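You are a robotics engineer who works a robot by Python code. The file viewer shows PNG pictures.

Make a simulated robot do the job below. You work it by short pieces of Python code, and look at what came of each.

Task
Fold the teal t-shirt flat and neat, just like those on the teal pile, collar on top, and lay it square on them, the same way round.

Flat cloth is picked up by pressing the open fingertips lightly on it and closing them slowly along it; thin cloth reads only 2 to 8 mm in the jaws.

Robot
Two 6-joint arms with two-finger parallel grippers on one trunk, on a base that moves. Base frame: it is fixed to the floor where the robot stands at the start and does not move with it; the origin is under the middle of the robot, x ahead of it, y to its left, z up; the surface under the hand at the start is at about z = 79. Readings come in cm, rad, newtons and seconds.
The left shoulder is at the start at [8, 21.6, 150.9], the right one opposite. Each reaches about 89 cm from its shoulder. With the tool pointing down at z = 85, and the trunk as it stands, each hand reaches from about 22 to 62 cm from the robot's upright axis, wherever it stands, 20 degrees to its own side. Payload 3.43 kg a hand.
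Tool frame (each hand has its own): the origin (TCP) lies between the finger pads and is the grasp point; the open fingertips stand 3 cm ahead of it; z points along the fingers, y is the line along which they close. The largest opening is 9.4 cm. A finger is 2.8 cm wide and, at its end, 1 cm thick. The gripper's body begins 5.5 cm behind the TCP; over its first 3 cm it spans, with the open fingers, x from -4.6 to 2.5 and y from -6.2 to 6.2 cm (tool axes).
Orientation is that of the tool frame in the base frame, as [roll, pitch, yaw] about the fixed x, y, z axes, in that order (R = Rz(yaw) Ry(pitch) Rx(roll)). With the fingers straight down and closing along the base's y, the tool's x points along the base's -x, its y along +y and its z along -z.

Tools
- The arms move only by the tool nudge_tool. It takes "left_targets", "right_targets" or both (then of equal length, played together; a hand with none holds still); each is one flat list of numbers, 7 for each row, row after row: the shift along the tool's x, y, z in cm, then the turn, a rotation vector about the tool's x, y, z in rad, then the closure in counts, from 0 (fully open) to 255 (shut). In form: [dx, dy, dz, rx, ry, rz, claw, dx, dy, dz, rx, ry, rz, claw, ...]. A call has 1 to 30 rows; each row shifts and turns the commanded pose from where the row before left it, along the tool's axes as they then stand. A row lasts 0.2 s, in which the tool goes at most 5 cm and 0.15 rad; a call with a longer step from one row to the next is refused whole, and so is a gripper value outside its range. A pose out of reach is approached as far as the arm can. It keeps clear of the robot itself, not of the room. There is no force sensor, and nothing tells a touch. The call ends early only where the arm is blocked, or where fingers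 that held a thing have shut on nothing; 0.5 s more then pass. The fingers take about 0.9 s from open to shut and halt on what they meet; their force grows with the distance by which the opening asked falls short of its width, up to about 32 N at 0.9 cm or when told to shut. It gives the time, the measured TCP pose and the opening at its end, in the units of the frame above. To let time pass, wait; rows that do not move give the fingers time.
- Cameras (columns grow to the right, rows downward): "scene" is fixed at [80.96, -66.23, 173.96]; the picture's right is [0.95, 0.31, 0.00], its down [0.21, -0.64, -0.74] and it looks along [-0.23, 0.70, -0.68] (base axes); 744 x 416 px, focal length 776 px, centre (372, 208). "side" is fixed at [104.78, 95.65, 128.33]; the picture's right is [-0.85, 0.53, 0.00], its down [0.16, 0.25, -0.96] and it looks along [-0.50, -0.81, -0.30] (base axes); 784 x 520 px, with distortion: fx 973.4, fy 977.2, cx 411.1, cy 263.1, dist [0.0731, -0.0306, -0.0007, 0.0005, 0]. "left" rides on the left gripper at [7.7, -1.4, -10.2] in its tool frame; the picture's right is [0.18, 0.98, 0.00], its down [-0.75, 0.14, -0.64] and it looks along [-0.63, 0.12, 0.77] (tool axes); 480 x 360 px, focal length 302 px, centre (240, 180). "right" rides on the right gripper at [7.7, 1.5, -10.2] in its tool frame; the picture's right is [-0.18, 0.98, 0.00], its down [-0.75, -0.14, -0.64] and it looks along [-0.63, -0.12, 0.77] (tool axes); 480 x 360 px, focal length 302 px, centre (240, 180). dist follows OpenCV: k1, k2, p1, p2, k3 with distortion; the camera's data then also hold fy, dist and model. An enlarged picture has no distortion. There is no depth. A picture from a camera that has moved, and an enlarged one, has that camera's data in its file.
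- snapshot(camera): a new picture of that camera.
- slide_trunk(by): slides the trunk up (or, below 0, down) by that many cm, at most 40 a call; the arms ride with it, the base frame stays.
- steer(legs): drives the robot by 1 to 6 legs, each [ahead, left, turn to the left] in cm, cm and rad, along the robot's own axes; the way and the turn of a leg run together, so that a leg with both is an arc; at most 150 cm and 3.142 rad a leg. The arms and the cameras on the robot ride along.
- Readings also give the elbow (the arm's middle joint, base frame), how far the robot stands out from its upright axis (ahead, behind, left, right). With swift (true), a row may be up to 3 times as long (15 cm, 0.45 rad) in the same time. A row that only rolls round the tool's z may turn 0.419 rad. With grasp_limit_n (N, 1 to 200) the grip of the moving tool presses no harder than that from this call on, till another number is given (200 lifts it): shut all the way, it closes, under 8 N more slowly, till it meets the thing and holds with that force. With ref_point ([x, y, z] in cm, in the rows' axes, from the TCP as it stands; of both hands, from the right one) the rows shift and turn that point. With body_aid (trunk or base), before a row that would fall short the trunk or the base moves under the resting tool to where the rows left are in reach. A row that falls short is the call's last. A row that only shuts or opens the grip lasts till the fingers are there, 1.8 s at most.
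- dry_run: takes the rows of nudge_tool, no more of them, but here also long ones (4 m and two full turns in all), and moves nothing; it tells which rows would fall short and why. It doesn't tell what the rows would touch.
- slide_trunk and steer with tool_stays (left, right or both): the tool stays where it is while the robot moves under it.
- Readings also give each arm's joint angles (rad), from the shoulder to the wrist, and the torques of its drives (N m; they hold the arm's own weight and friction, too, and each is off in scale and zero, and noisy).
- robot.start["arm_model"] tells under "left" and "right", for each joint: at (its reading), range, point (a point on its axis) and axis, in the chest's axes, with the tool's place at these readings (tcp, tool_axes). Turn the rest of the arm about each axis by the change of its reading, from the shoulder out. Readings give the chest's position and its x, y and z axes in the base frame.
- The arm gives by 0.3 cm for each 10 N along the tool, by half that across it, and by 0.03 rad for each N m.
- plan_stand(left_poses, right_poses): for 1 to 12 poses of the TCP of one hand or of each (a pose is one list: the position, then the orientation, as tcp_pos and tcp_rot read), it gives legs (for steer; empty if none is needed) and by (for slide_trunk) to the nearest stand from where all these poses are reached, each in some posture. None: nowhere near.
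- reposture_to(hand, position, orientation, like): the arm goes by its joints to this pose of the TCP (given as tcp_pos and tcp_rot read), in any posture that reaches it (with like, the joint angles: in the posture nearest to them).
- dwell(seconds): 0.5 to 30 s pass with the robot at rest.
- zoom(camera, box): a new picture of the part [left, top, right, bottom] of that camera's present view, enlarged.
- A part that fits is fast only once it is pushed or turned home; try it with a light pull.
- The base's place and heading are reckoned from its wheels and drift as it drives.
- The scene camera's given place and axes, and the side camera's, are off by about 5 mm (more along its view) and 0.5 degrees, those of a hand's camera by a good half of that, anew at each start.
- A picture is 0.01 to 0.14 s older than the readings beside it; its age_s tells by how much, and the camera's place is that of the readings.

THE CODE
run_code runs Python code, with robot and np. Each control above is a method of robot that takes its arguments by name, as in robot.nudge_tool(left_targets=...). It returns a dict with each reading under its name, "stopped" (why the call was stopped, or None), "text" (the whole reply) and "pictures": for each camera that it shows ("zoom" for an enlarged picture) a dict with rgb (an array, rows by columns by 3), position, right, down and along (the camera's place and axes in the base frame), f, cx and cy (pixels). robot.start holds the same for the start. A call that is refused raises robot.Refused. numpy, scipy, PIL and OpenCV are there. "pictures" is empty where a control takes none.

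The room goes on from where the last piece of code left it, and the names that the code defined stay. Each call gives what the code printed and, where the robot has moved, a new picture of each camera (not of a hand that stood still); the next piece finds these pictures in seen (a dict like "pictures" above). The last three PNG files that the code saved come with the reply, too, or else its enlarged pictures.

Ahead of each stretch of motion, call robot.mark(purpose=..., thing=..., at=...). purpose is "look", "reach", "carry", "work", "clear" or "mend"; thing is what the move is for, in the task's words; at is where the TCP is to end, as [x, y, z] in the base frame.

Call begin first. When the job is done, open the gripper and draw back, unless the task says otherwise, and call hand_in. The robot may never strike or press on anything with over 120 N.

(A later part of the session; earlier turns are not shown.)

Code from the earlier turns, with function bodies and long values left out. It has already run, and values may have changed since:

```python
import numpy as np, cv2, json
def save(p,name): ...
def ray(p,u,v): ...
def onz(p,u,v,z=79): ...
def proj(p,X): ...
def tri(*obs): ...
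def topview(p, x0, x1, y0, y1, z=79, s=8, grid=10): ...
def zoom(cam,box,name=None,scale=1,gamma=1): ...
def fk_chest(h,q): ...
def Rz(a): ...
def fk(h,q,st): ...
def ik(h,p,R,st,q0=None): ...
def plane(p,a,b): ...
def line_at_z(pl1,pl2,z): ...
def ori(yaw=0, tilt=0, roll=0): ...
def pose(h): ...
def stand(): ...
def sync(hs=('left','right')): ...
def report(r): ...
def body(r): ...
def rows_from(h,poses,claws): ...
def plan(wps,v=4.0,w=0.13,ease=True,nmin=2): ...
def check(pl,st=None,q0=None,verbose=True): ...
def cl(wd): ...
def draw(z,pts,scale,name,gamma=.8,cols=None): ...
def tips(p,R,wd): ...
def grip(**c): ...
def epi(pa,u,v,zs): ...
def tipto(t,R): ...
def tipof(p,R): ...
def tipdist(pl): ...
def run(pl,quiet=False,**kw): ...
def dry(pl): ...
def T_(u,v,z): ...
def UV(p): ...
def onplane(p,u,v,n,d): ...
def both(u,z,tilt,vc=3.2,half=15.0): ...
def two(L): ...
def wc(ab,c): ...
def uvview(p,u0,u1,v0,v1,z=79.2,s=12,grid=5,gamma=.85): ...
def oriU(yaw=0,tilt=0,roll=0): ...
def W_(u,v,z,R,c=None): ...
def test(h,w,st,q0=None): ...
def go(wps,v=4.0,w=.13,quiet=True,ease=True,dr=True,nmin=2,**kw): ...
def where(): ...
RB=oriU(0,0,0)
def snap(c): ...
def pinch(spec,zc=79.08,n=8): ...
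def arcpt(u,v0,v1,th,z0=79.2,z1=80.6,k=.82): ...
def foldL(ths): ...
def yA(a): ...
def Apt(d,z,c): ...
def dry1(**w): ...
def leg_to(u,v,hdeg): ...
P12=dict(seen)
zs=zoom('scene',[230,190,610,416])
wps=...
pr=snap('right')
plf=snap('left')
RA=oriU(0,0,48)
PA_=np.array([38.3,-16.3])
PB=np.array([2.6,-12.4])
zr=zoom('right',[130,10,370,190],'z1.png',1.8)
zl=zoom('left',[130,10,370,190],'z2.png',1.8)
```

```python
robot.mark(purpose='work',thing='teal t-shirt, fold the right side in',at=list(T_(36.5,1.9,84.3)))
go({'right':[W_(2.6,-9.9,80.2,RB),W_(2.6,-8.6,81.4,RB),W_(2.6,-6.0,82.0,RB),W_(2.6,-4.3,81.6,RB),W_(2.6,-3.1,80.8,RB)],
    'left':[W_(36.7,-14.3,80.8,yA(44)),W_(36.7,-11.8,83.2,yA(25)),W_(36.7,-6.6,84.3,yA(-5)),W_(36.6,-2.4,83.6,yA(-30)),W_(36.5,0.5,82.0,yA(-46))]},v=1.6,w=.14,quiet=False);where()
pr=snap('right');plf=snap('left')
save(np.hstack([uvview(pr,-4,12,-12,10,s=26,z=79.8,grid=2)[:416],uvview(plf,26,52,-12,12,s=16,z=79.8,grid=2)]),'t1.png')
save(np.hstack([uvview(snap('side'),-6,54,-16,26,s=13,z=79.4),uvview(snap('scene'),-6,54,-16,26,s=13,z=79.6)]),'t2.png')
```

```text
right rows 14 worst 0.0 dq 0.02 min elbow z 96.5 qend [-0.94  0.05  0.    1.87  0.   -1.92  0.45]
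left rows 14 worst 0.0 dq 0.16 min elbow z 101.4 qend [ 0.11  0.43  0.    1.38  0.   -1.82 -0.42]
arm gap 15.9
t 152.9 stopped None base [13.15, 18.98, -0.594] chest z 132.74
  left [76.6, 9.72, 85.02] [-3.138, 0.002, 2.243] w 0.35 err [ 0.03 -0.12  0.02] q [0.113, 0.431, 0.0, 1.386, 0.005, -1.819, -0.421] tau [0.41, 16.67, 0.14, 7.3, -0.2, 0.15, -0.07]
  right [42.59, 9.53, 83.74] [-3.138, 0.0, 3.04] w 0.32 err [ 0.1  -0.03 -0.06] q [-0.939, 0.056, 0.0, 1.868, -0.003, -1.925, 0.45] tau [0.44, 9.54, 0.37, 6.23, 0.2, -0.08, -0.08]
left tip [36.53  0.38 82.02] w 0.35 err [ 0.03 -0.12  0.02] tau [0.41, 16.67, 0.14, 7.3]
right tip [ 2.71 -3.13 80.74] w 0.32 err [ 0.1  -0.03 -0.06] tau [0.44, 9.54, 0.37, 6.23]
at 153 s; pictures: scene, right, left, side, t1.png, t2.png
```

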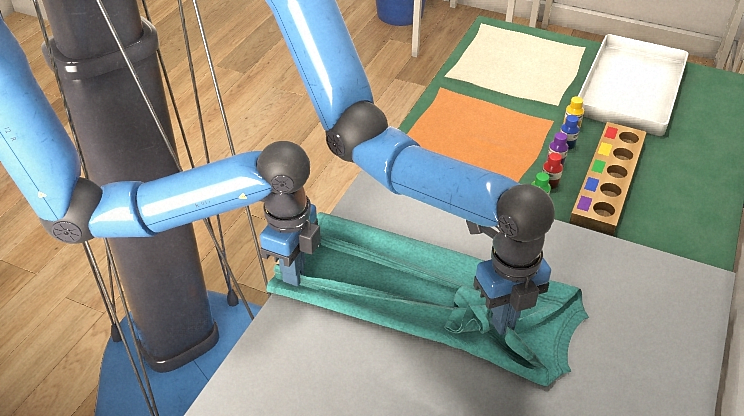

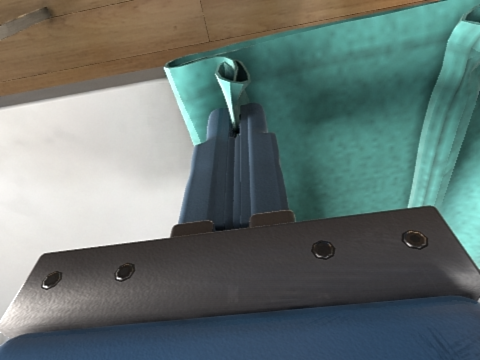

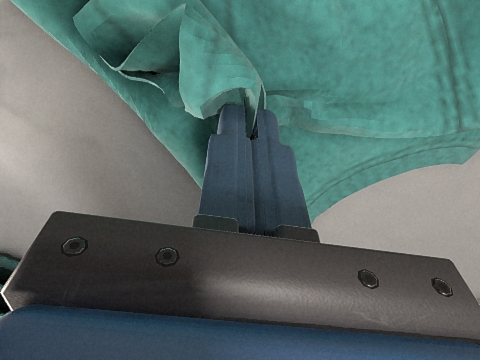

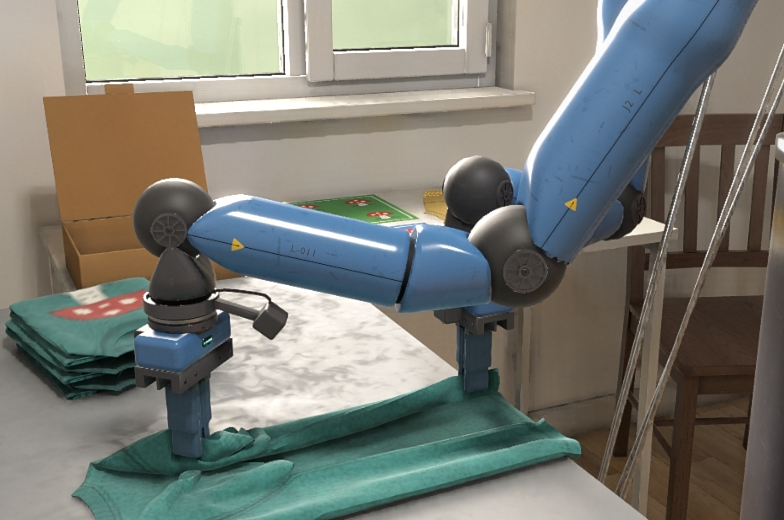

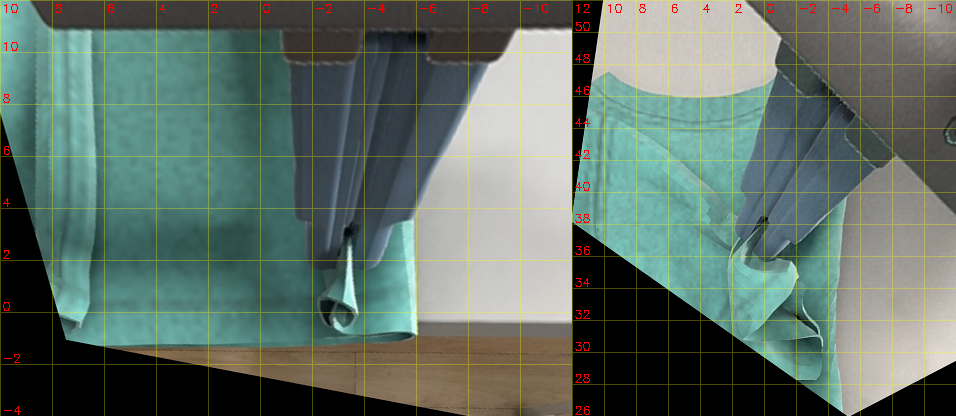

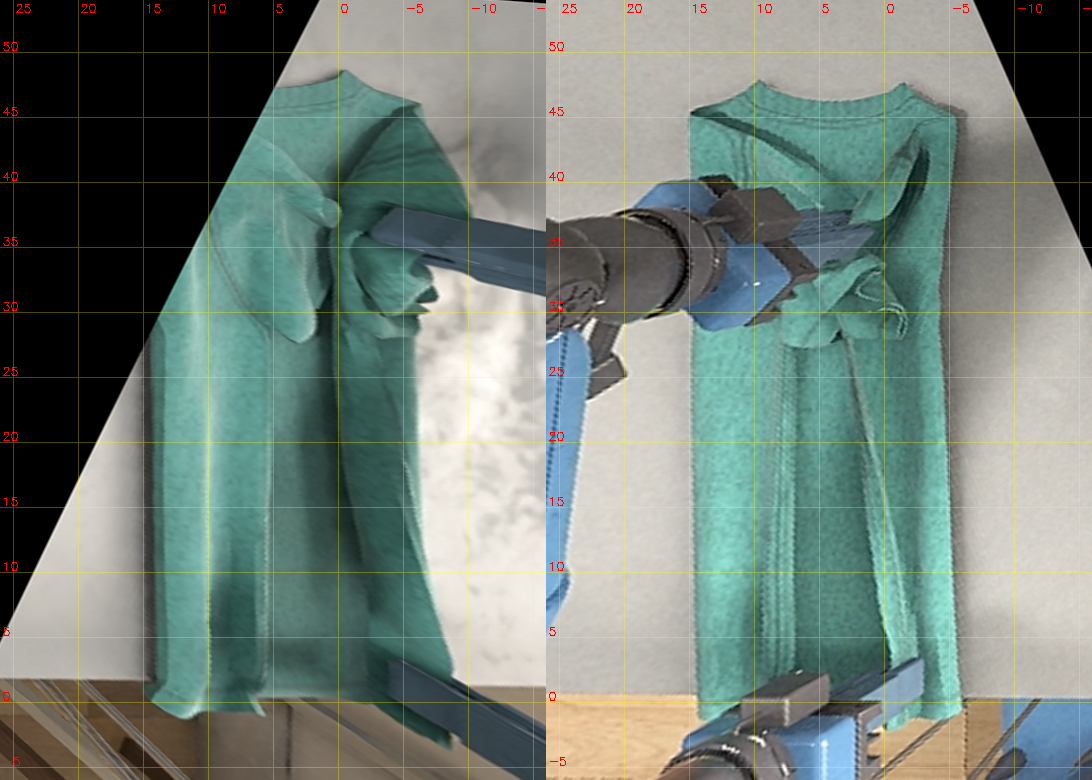

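```python
def Bt(t): return oriU(90,t,-90)
go({'right':[W_(2.6,-1.95,80.55,Bt(4))],'left':[W_(36.4,0.5,81.4,yA(-46))]},v=1,w=.1)
robot.mark(purpose='clear',thing='teal t-shirt, right flap',at=list(T_(39,4,90)))
nA=np.array([np.cos(np.radians(55)),np.sin(np.radians(55))])
def Apt(d,z,c): return W_(36.4+d*nA[0],0.5+d*nA[1],z,yA(-46),c)
go({'right':[W_(2.6,-0.65,80.75,Bt(7),cl(2.6)),W_(2.6,1.4,81.1,Bt(12),cl(4)),W_(2.6,3.2,81.6,Bt(16),cl(4))],
    'left':[Apt(1.3,81.5,cl(2.6)),Apt(3.3,81.8,cl(4)),Apt(5.2,82.3,cl(4))]},v=.8,ease=False,quiet=False)
go({'right':[W_(4,-3,87,oriU(30,14,-30))],'left':[W_(39,6,90,oriU(-15,8,-30))]},v=3,quiet=False)
save(np.hstack([uvview(snap('side'),-6,54,-16,26,s=13,z=79.4),uvview(snap('scene'),-6,54,-16,26,s=13,z=79.6)]),'t2.png')
zd=zoom('side',[60,390,330,520],'z1.png',1.5,.75)
zd2=zoom('side',[340,350,620,500],'z2.png',1.4,.75)
```

```text
right rows 7 worst 0.0 dq 0.03 min elbow z 96.7 qend [-0.93  0.05  0.    1.87  0.26 -1.79  0.52]
left rows 7 worst 0.0 dq 0.01 min elbow z 101.4 qend [ 0.21  0.47  0.    1.33  0.   -1.8  -0.52]
arm gap 16.3
t 156.0 stopped None base [13.15, 18.98, -0.594] chest z 132.74
  left [79.92, 13.71, 85.36] [-3.14, 0.002, 2.241] w 4.09 err [ 0.06 -0.08  0.06] q [0.211, 0.475, 0.0, 1.328, 0.002, -1.803, -0.522] tau [0.17, 17.6, 0.08, 7.39, -0.07, -0.08, -0.03]
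  right [43.13, 14.98, 84.48] [2.862, 0.0, 3.04] w 4.06 err [ 0.11 -0.03 -0.  ] q [-0.934, 0.052, 0.0, 1.869, 0.257, -1.792, 0.52] tau [0.07, 9.01, 0.37, 6.74, 0.41, 0.13, -0.03]
right rows 4 worst 0.0 dq 0.09 min elbow z 96.5 qend [-0.91 -0.01  0.    2.13  0.03 -1.87  0.43]
left rows 4 worst 0.0 dq 0.12 min elbow z 101.1 qend [ 0.23  0.41  0.    1.66  0.   -1.94 -0.53]
arm gap 17.2
t 157.3 stopped None base [13.15, 18.98, -0.594] chest z 132.74
  left [79.29, 15.16, 92.99] [3.074, 0.122, 2.25] w 4.09 err [ 0.08 -0.05  0.02] q [0.234, 0.417, 0.0, 1.662, 0.003, -1.937, -0.529] tau [0.01, 16.87, 0.16, 6.84, 0.0, 0.01, -0.02]
  right [43.33, 9.21, 89.89] [3.014, 0.208, 3.03] w 4.06 err [ 0.1  -0.01 -0.02] q [-0.908, -0.009, 0.0, 2.126, 0.031, -1.874, 0.429] tau [-0.01, 8.59, 0.49, 6.24, 0.13, 0.12, -0.03]
at 157 s; pictures: scene, right, left, side, t2.png, z1.png, z2.png
```

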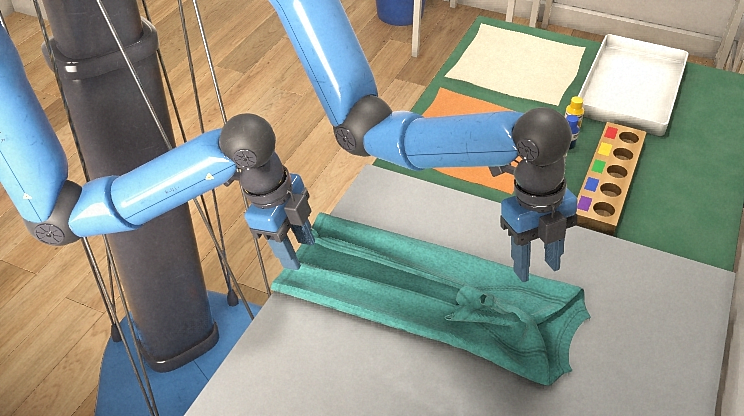

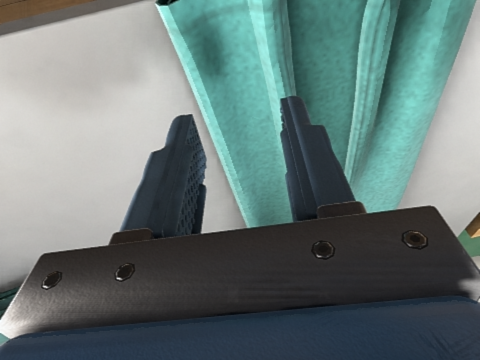

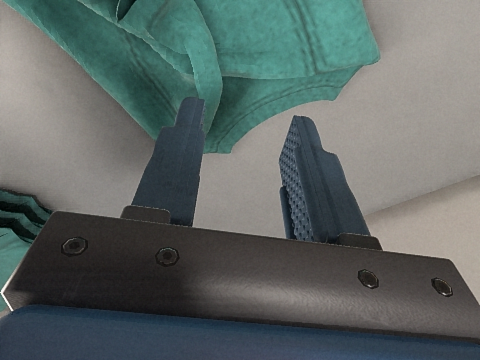

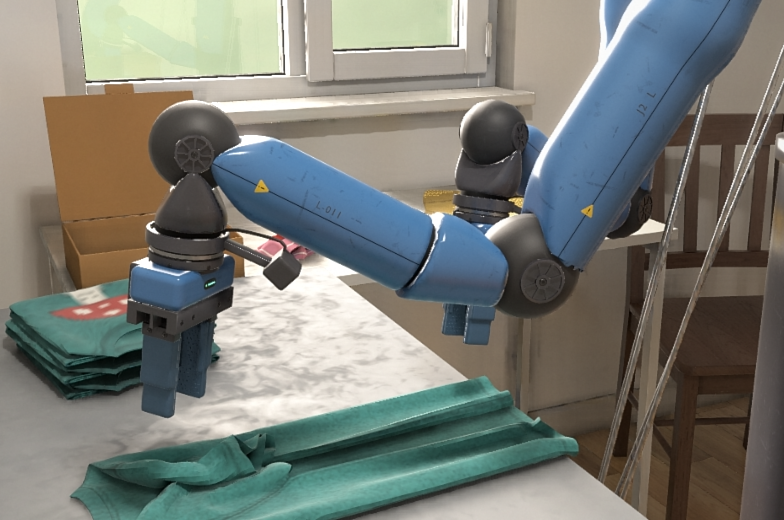

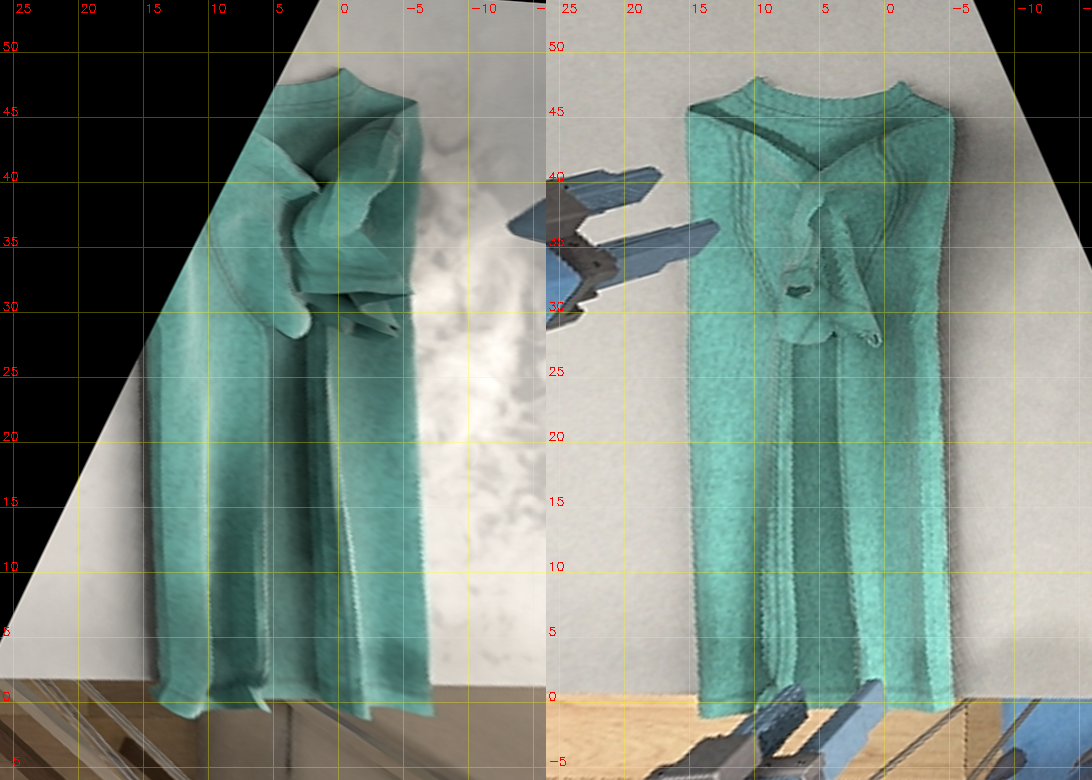

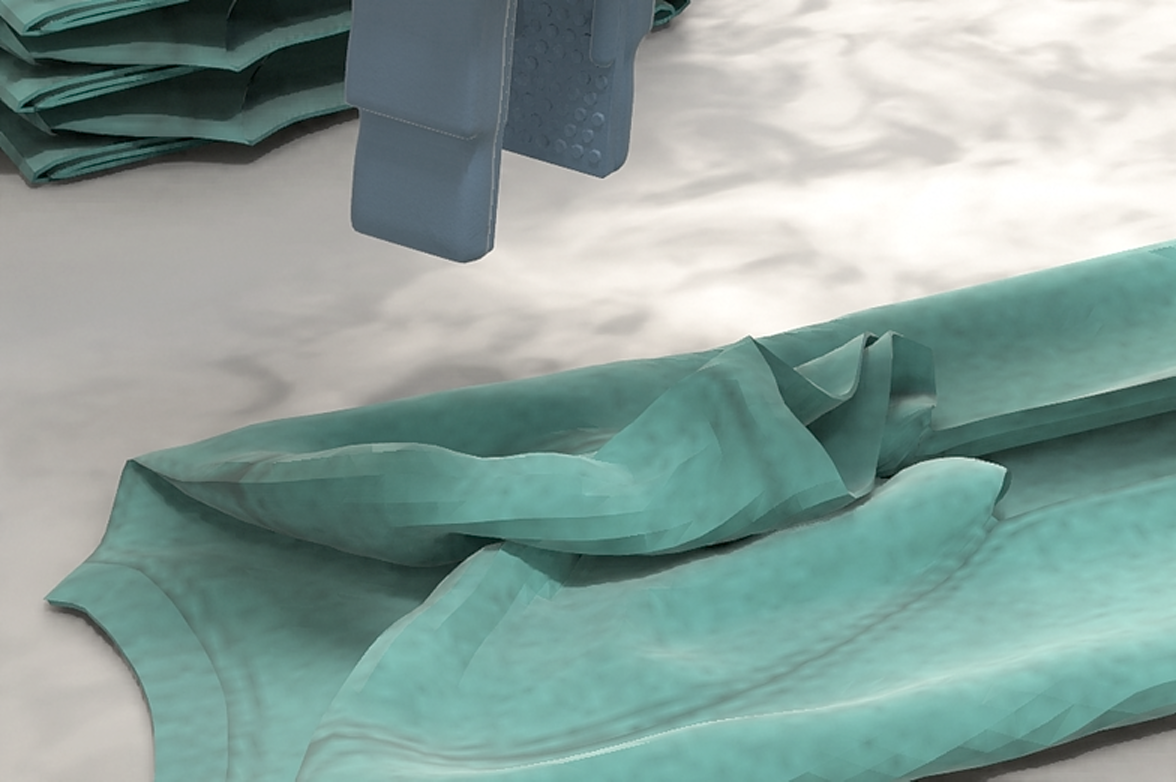

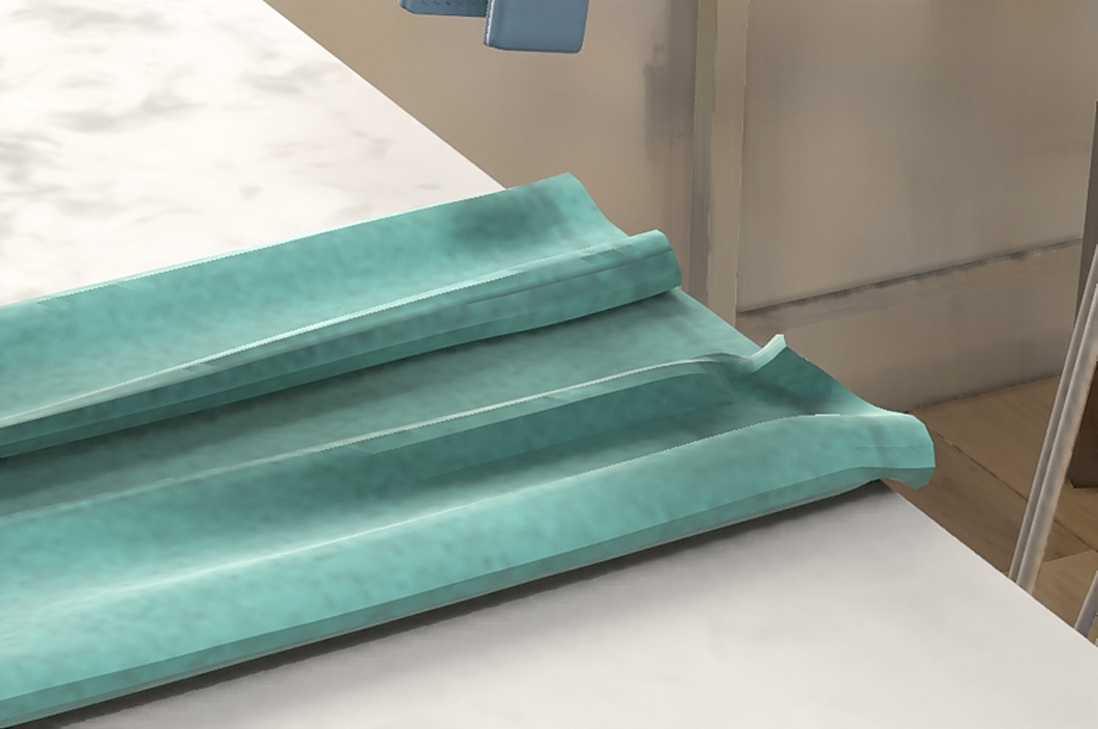

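```python
where()
zs=zoom('scene',[430,270,554,360],'z1.png',1.8,.75)
zd=zoom('side',[170,410,310,500],'z2.png',1.5,.7)
zl=zoom('left',[60,0,300,180],'z3.png',2.2,.7)
```

```text
left tip [39.08  5.95 90.02] w 4.09 err [ 0.08 -0.05  0.02] tau [0.01, 16.87, 0.16, 6.84]
right tip [ 4.09 -2.99 86.98] w 4.06 err [ 0.1  -0.01 -0.02] tau [-0.01, 8.59, 0.49, 6.24]
at 157 s; pictures: z1.png, z2.png, z3.png
```

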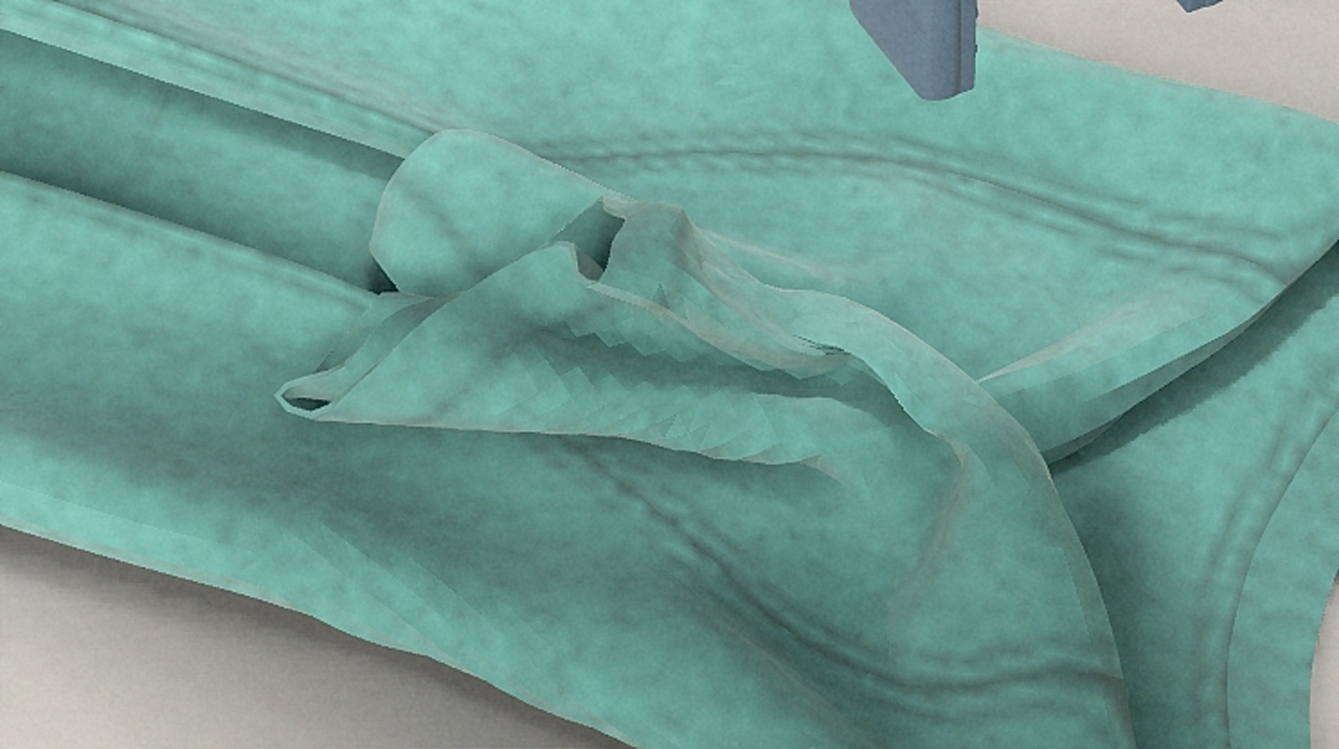

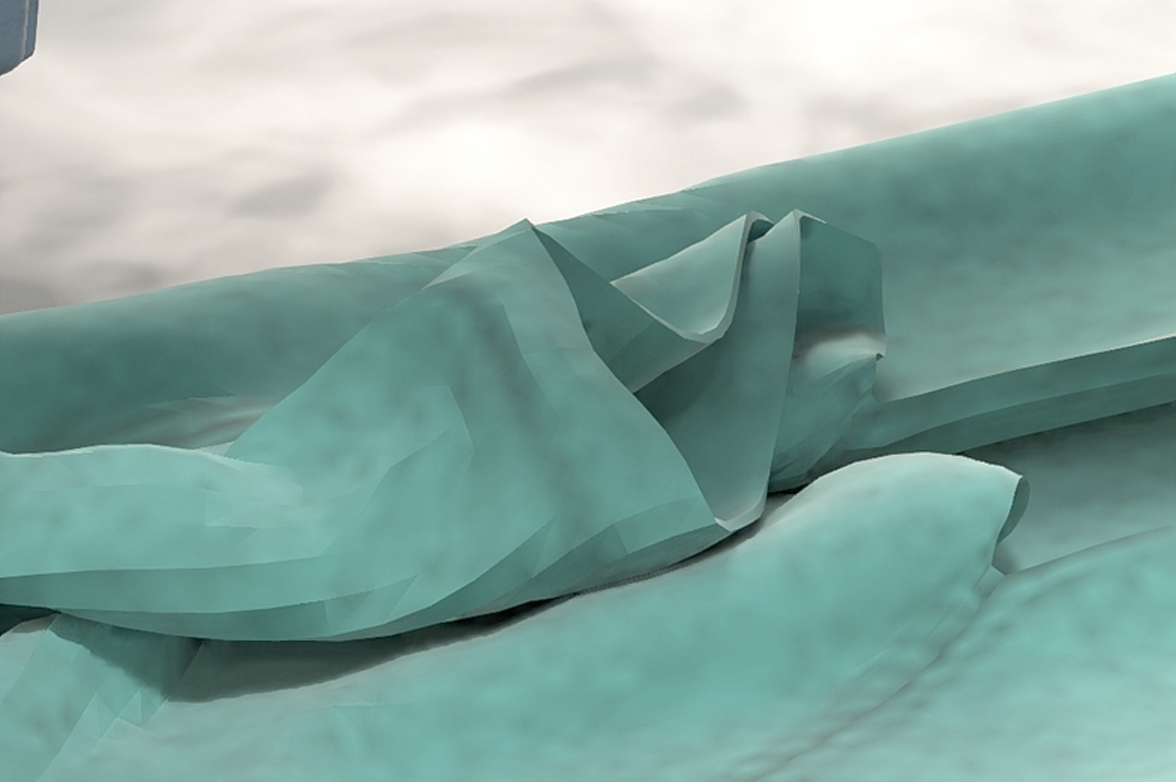

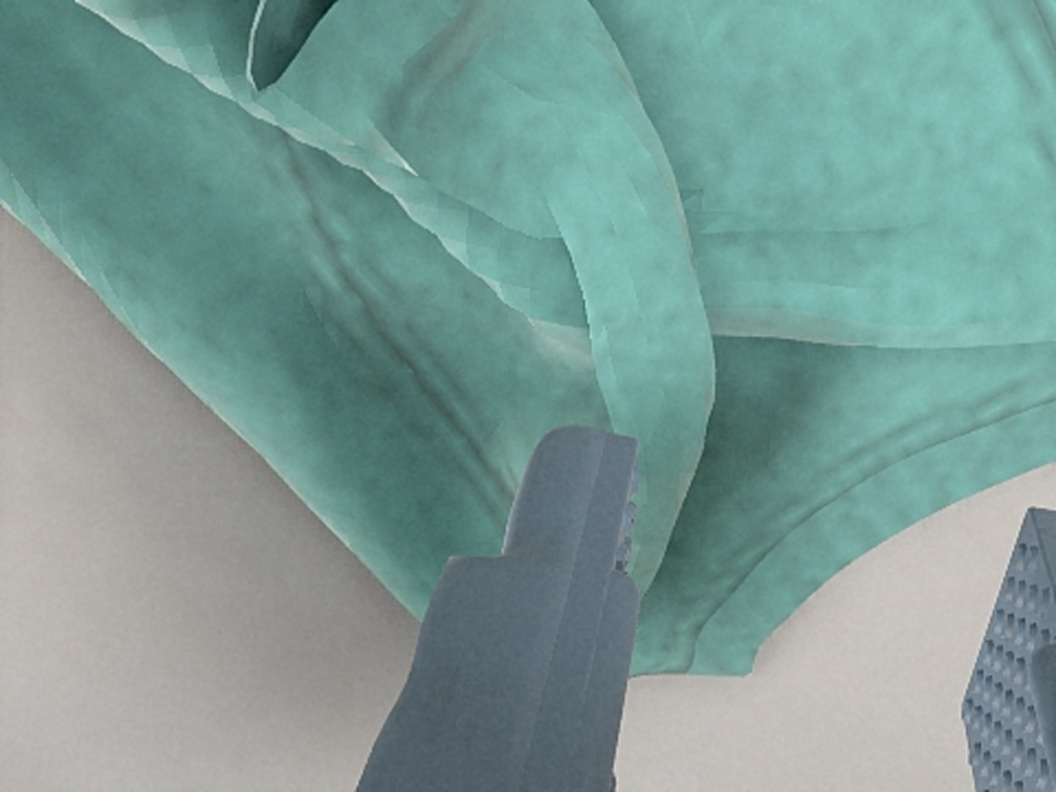

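```python
def T3(*o):
    X,e=tri(*o);return UV(X),e
print('corner',T3((zd,527/1.5,219/1.5),(zl,260/2.2,92/2.2)))
for uv in((572,243),(603,198),(682,207),(592,285)): print(uv,T3((zd,527/1.5,219/1.5),(zs,uv[0]/1.8,uv[1]/1.8)))
print('pleat end',T3((zd,752/1.5,212/1.5),(zs,320/1.8,420/1.8)),T3((zd,797/1.5,210/1.5),(zs,276/1.8,398/1.8)))
print('low bend',T3((zd,733/1.5,530/1.5),(zs,603/1.8,198/1.8)))
print('left sleeve low corner',T3((zd,1025/1.5,485/1.5),(zs,400/1.8,165/1.8)))
```

```text
corner (array([33.12,  1.92, 83.26]), [0.23, 0.23])
(572, 243) (array([32.79,  2.42, 83.78]), [0.71, 0.71])
(603, 198) (array([33.03,  3.3 , 84.23]), [0.69, 0.69])
(682, 207) (array([33.8 ,  3.79, 84.35]), [0.05, 0.05])
(592, 285) (array([33.02,  1.99, 83.48]), [0.36, 0.36])
pleat end (array([29.2 , -1.28, 81.28]), [0.48, 0.48]) (array([28.47, -1.18, 81.27]), [0.66, 0.66])
low bend (array([32.03,  6.14, 81.15]), [0.24, 0.24])
left sleeve low corner (array([28.26,  5.73, 80.67]), [0.35, 0.35])
at 157 s; pictures: none, as the robot has not moved
```

```python
robot.mark(purpose='mend',thing='teal t-shirt, right sleeve cuff',at=list(T_(33.8,2.3,85)))
go({'left':[W_(34.2,2.6,86.5,oriU(-20,3,15),cl(3.8)),W_(33.7,2.3,82.1,yA(0),cl(3.8))]},v=[3,1.8],quiet=False)
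zl=zoom('left',[130,0,370,180],'z1.png',1.8,.7)
r=run(grip(left=255));where()
zl=zoom('left',[130,0,370,180],'z2.png',1.8,.7)
zd=zoom('side',[150,390,330,510],'z3.png',1.2,.7)
```

```text
left rows 9 worst 0.0 dq 0.15 min elbow z 99.8 qend [ 0.13  0.34  0.    1.53  0.   -1.87  0.36]
t 159.5 stopped None base [13.15, 18.98, -0.594] chest z 132.74
  left [74.0, 11.78, 85.12] [3.14, -0.002, 3.039] w 3.81 err [ 0.04 -0.12  0.02] q [0.124, 0.34, 0.0, 1.531, 0.0, -1.871, 0.363] tau [0.04, 14.81, 0.06, 7.6, 0.02, 0.01, -0.07]
  right [43.35, 9.25, 89.89] [3.014, 0.208, 3.03] w 4.06 err [ 0.12  0.03 -0.02] q [-0.908, -0.007, 0.0, 2.124, 0.031, -1.876, 0.429] tau [-0.04, 8.13, 0.36, 6.5, 0.14, 0.25, 0.0]
t 160.5 stopped None base [13.15, 18.98, -0.594] chest z 132.74
  left [74.0, 11.77, 85.08] [-3.142, -0.002, 3.039] w 0.24 err [ 0.04 -0.13 -0.02] q [0.124, 0.34, 0.0, 1.529, 0.0, -1.871, 0.361] tau [0.27, 15.41, 0.11, 7.45, 0.01, -0.07, -0.04]
  right [43.35, 9.25, 89.89] [3.014, 0.208, 3.03] w 4.06 err [ 0.12  0.03 -0.02] q [-0.908, -0.007, 0.0, 2.124, 0.031, -1.876, 0.429] tau [-0.12, 8.2, 0.57, 6.36, 0.15, 0.23, 0.0]
left tip [33.74  2.17 82.08] w 0.24 err [ 0.04 -0.13 -0.02] tau [0.27, 15.41, 0.11, 7.45]
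right tip [ 4.11 -2.95 86.98] w 4.06 err [ 0.12  0.03 -0.02] tau [-0.12, 8.2, 0.57, 6.36]
at 161 s; pictures: scene, left, side, z1.png, z2.png, z3.png
```

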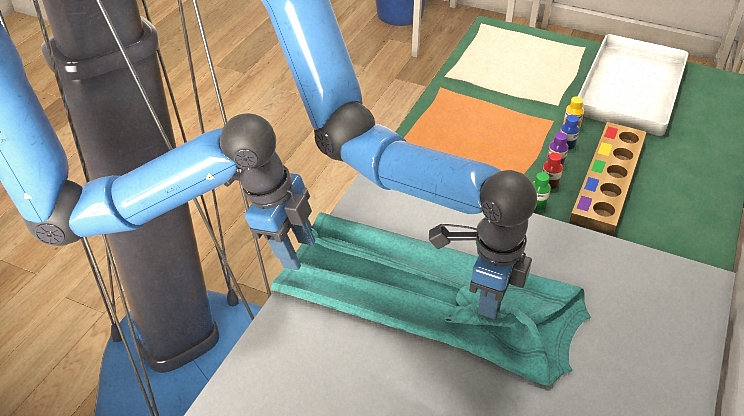

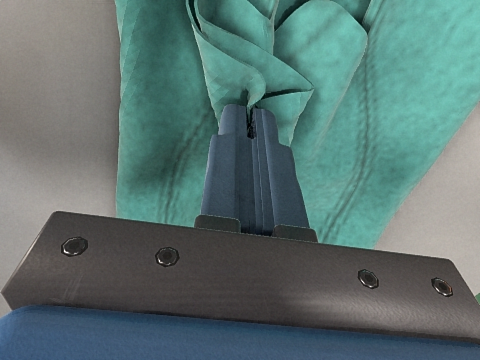

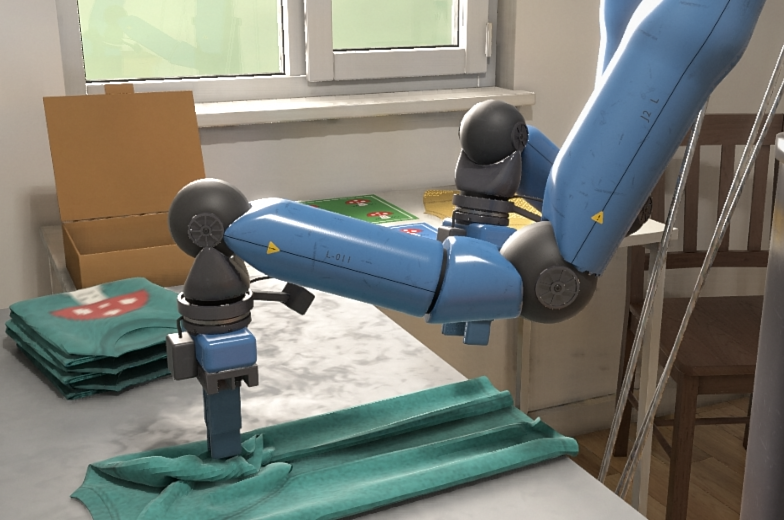

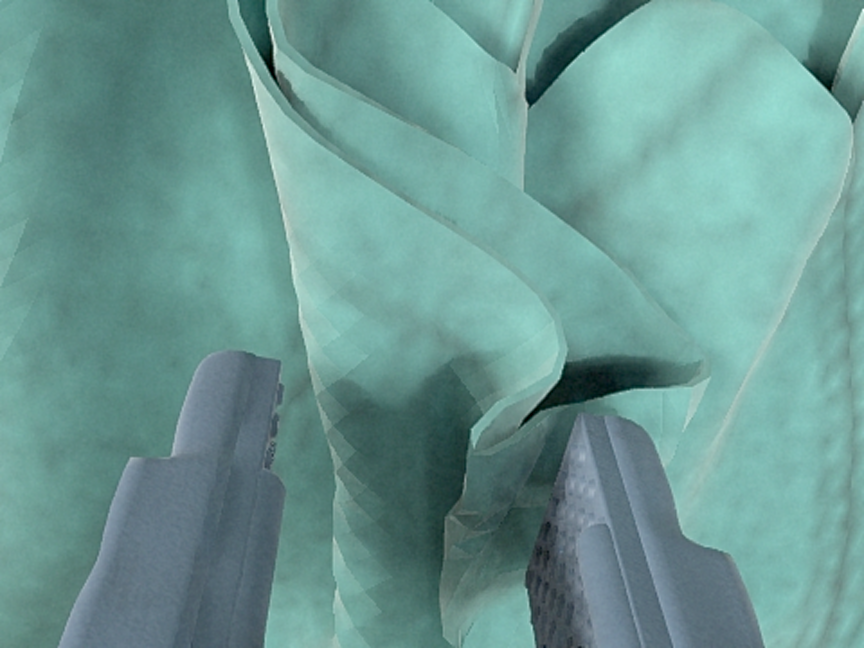

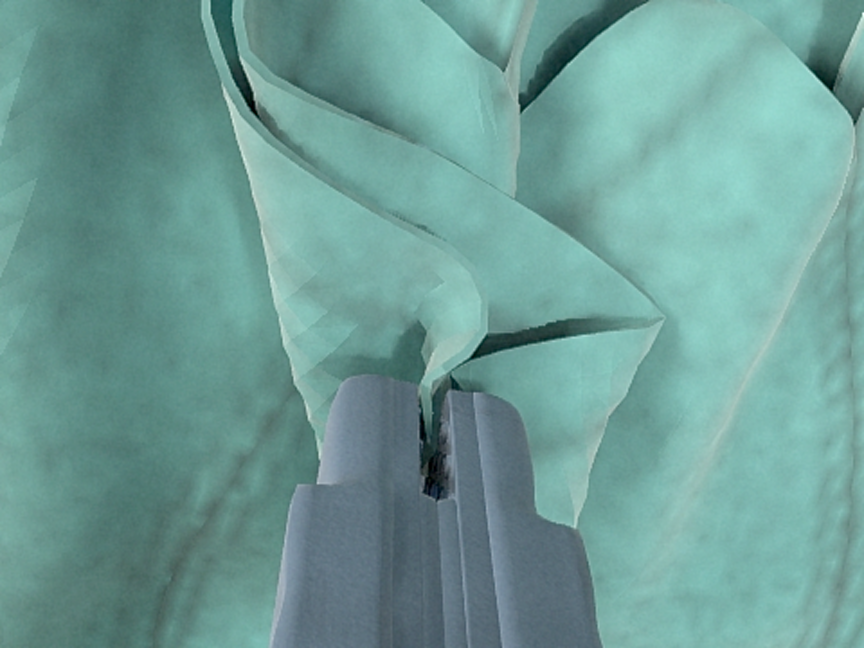

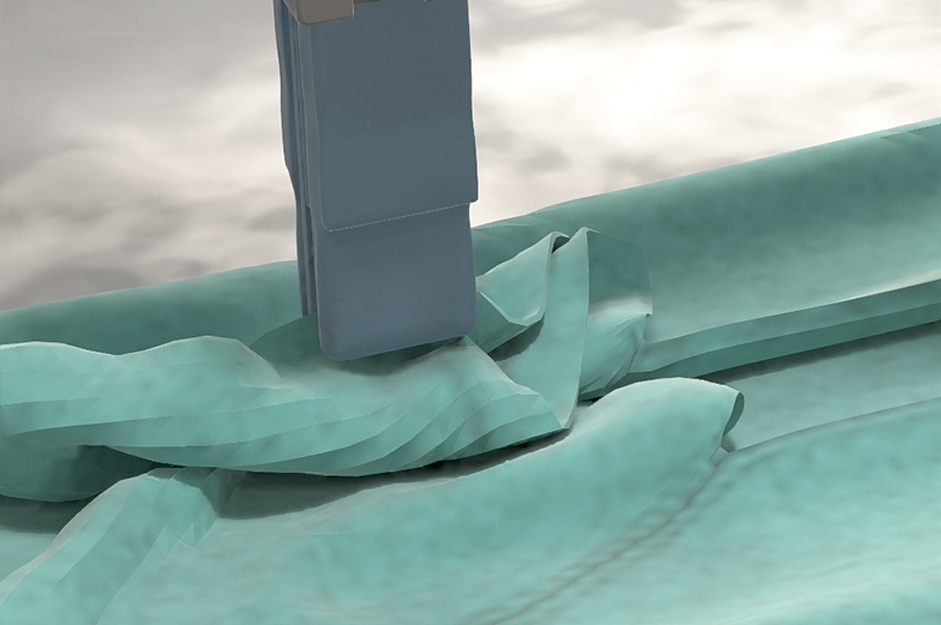

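```python
go({'left':[W_(33.9,4.0,83.6,yA(0)),W_(34.2,7.0,83.6,yA(0)),W_(34.4,9.3,82.0,yA(0))]},v=1.5,quiet=False)
zl=zoom('left',[100,0,380,210],'z1.png',1.8,.7)
zs=zoom('scene',[420,260,580,380],'z2.png',1.5,.75)
save(uvview(snap('scene'),-6,54,-16,26,s=13,z=79.6),'t2.png')
```

```text
left rows 7 worst 0.0 dq 0.03 min elbow z 99.2 qend [ 0.28  0.3   0.    1.59  0.   -1.88  0.22]
t 162.5 stopped None base [13.15, 18.98, -0.594] chest z 132.74
  left [75.37, 18.68, 85.0] [-3.142, -0.003, 3.039] w 0.24 err [ 0.03 -0.12  0.  ] q [0.274, 0.302, 0.0, 1.583, 0.0, -1.887, 0.213] tau [0.42, 14.42, 0.14, 7.66, -0.13, 0.02, -0.05]
  right [43.36, 9.25, 89.89] [3.014, 0.208, 3.03] w 4.06 err [ 0.13  0.03 -0.02] q [-0.908, -0.007, 0.0, 2.124, 0.031, -1.876, 0.429] tau [-0.06, 8.29, 0.5, 6.43, 0.17, 0.22, -0.01]
at 162 s; pictures: scene, left, side, z1.png, z2.png, t2.png
```

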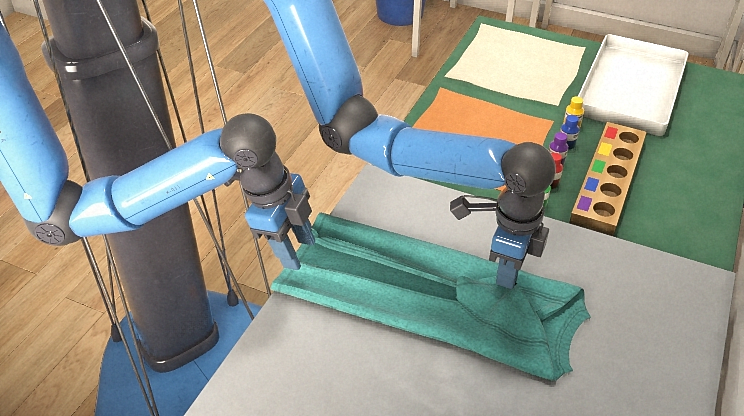

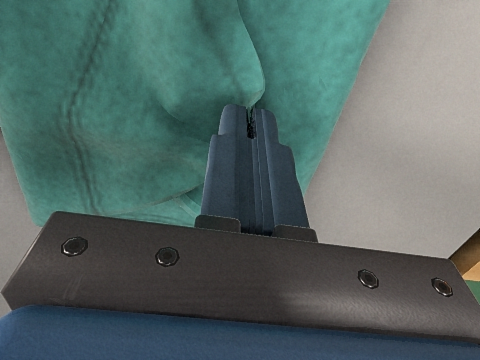

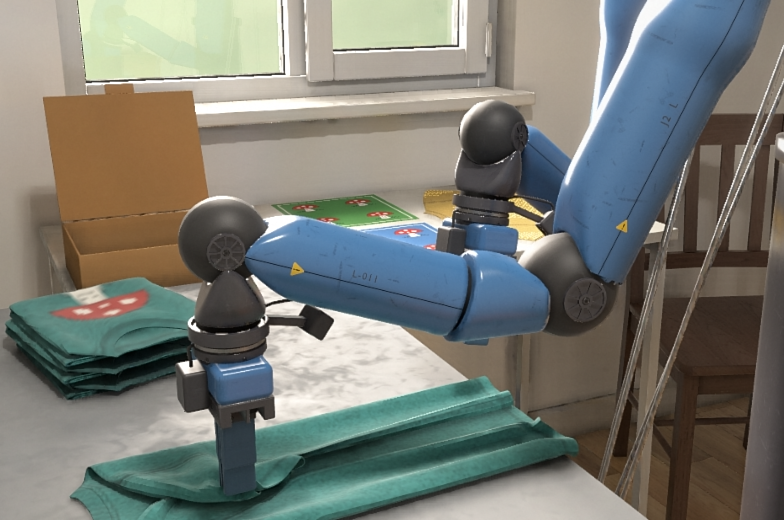

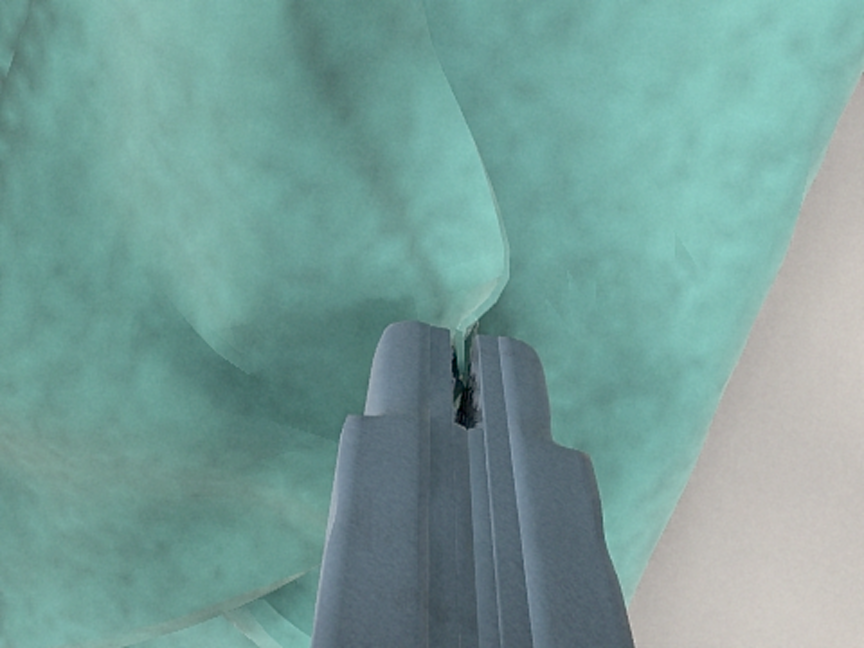

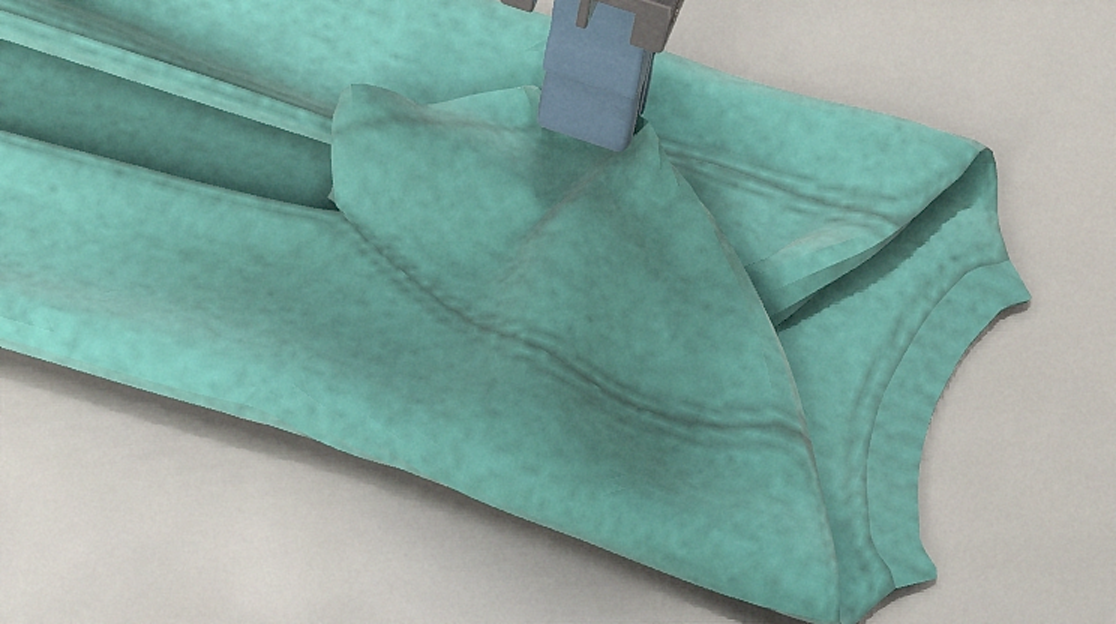

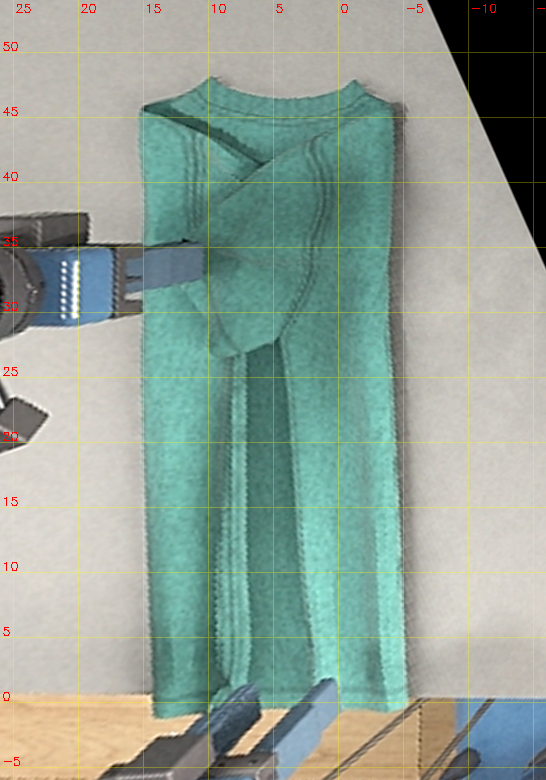

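```python
go({'left':[W_(34.7,7.3,81.2,yA(0))]},v=.9)
save(uvview(snap('scene'),-6,54,-16,26,s=13,z=79.6),'t1.png')
robot.mark(purpose='clear',thing='teal t-shirt, right sleeve',at=list(T_(36,10,92)))
go({'left':[W_(34.7,8.6,81.5,yA(0),cl(2.8)),W_(34.7,10.6,82.2,yA(0),cl(3.5))]},v=.8,ease=False)
go({'left':[W_(36,12,89,oriU(-10,8,0))]},v=3)
save(np.hstack([uvview(snap('side'),-6,54,-16,26,s=13,z=79.4),uvview(snap('scene'),-6,54,-16,26,s=13,z=79.6)]),'t2.png')
zd=zoom('side',[60,400,330,520],'z1.png',1.5,.75)
```

```text
at 166 s; pictures: scene, left, side, t1.png, t2.png, z1.png
```

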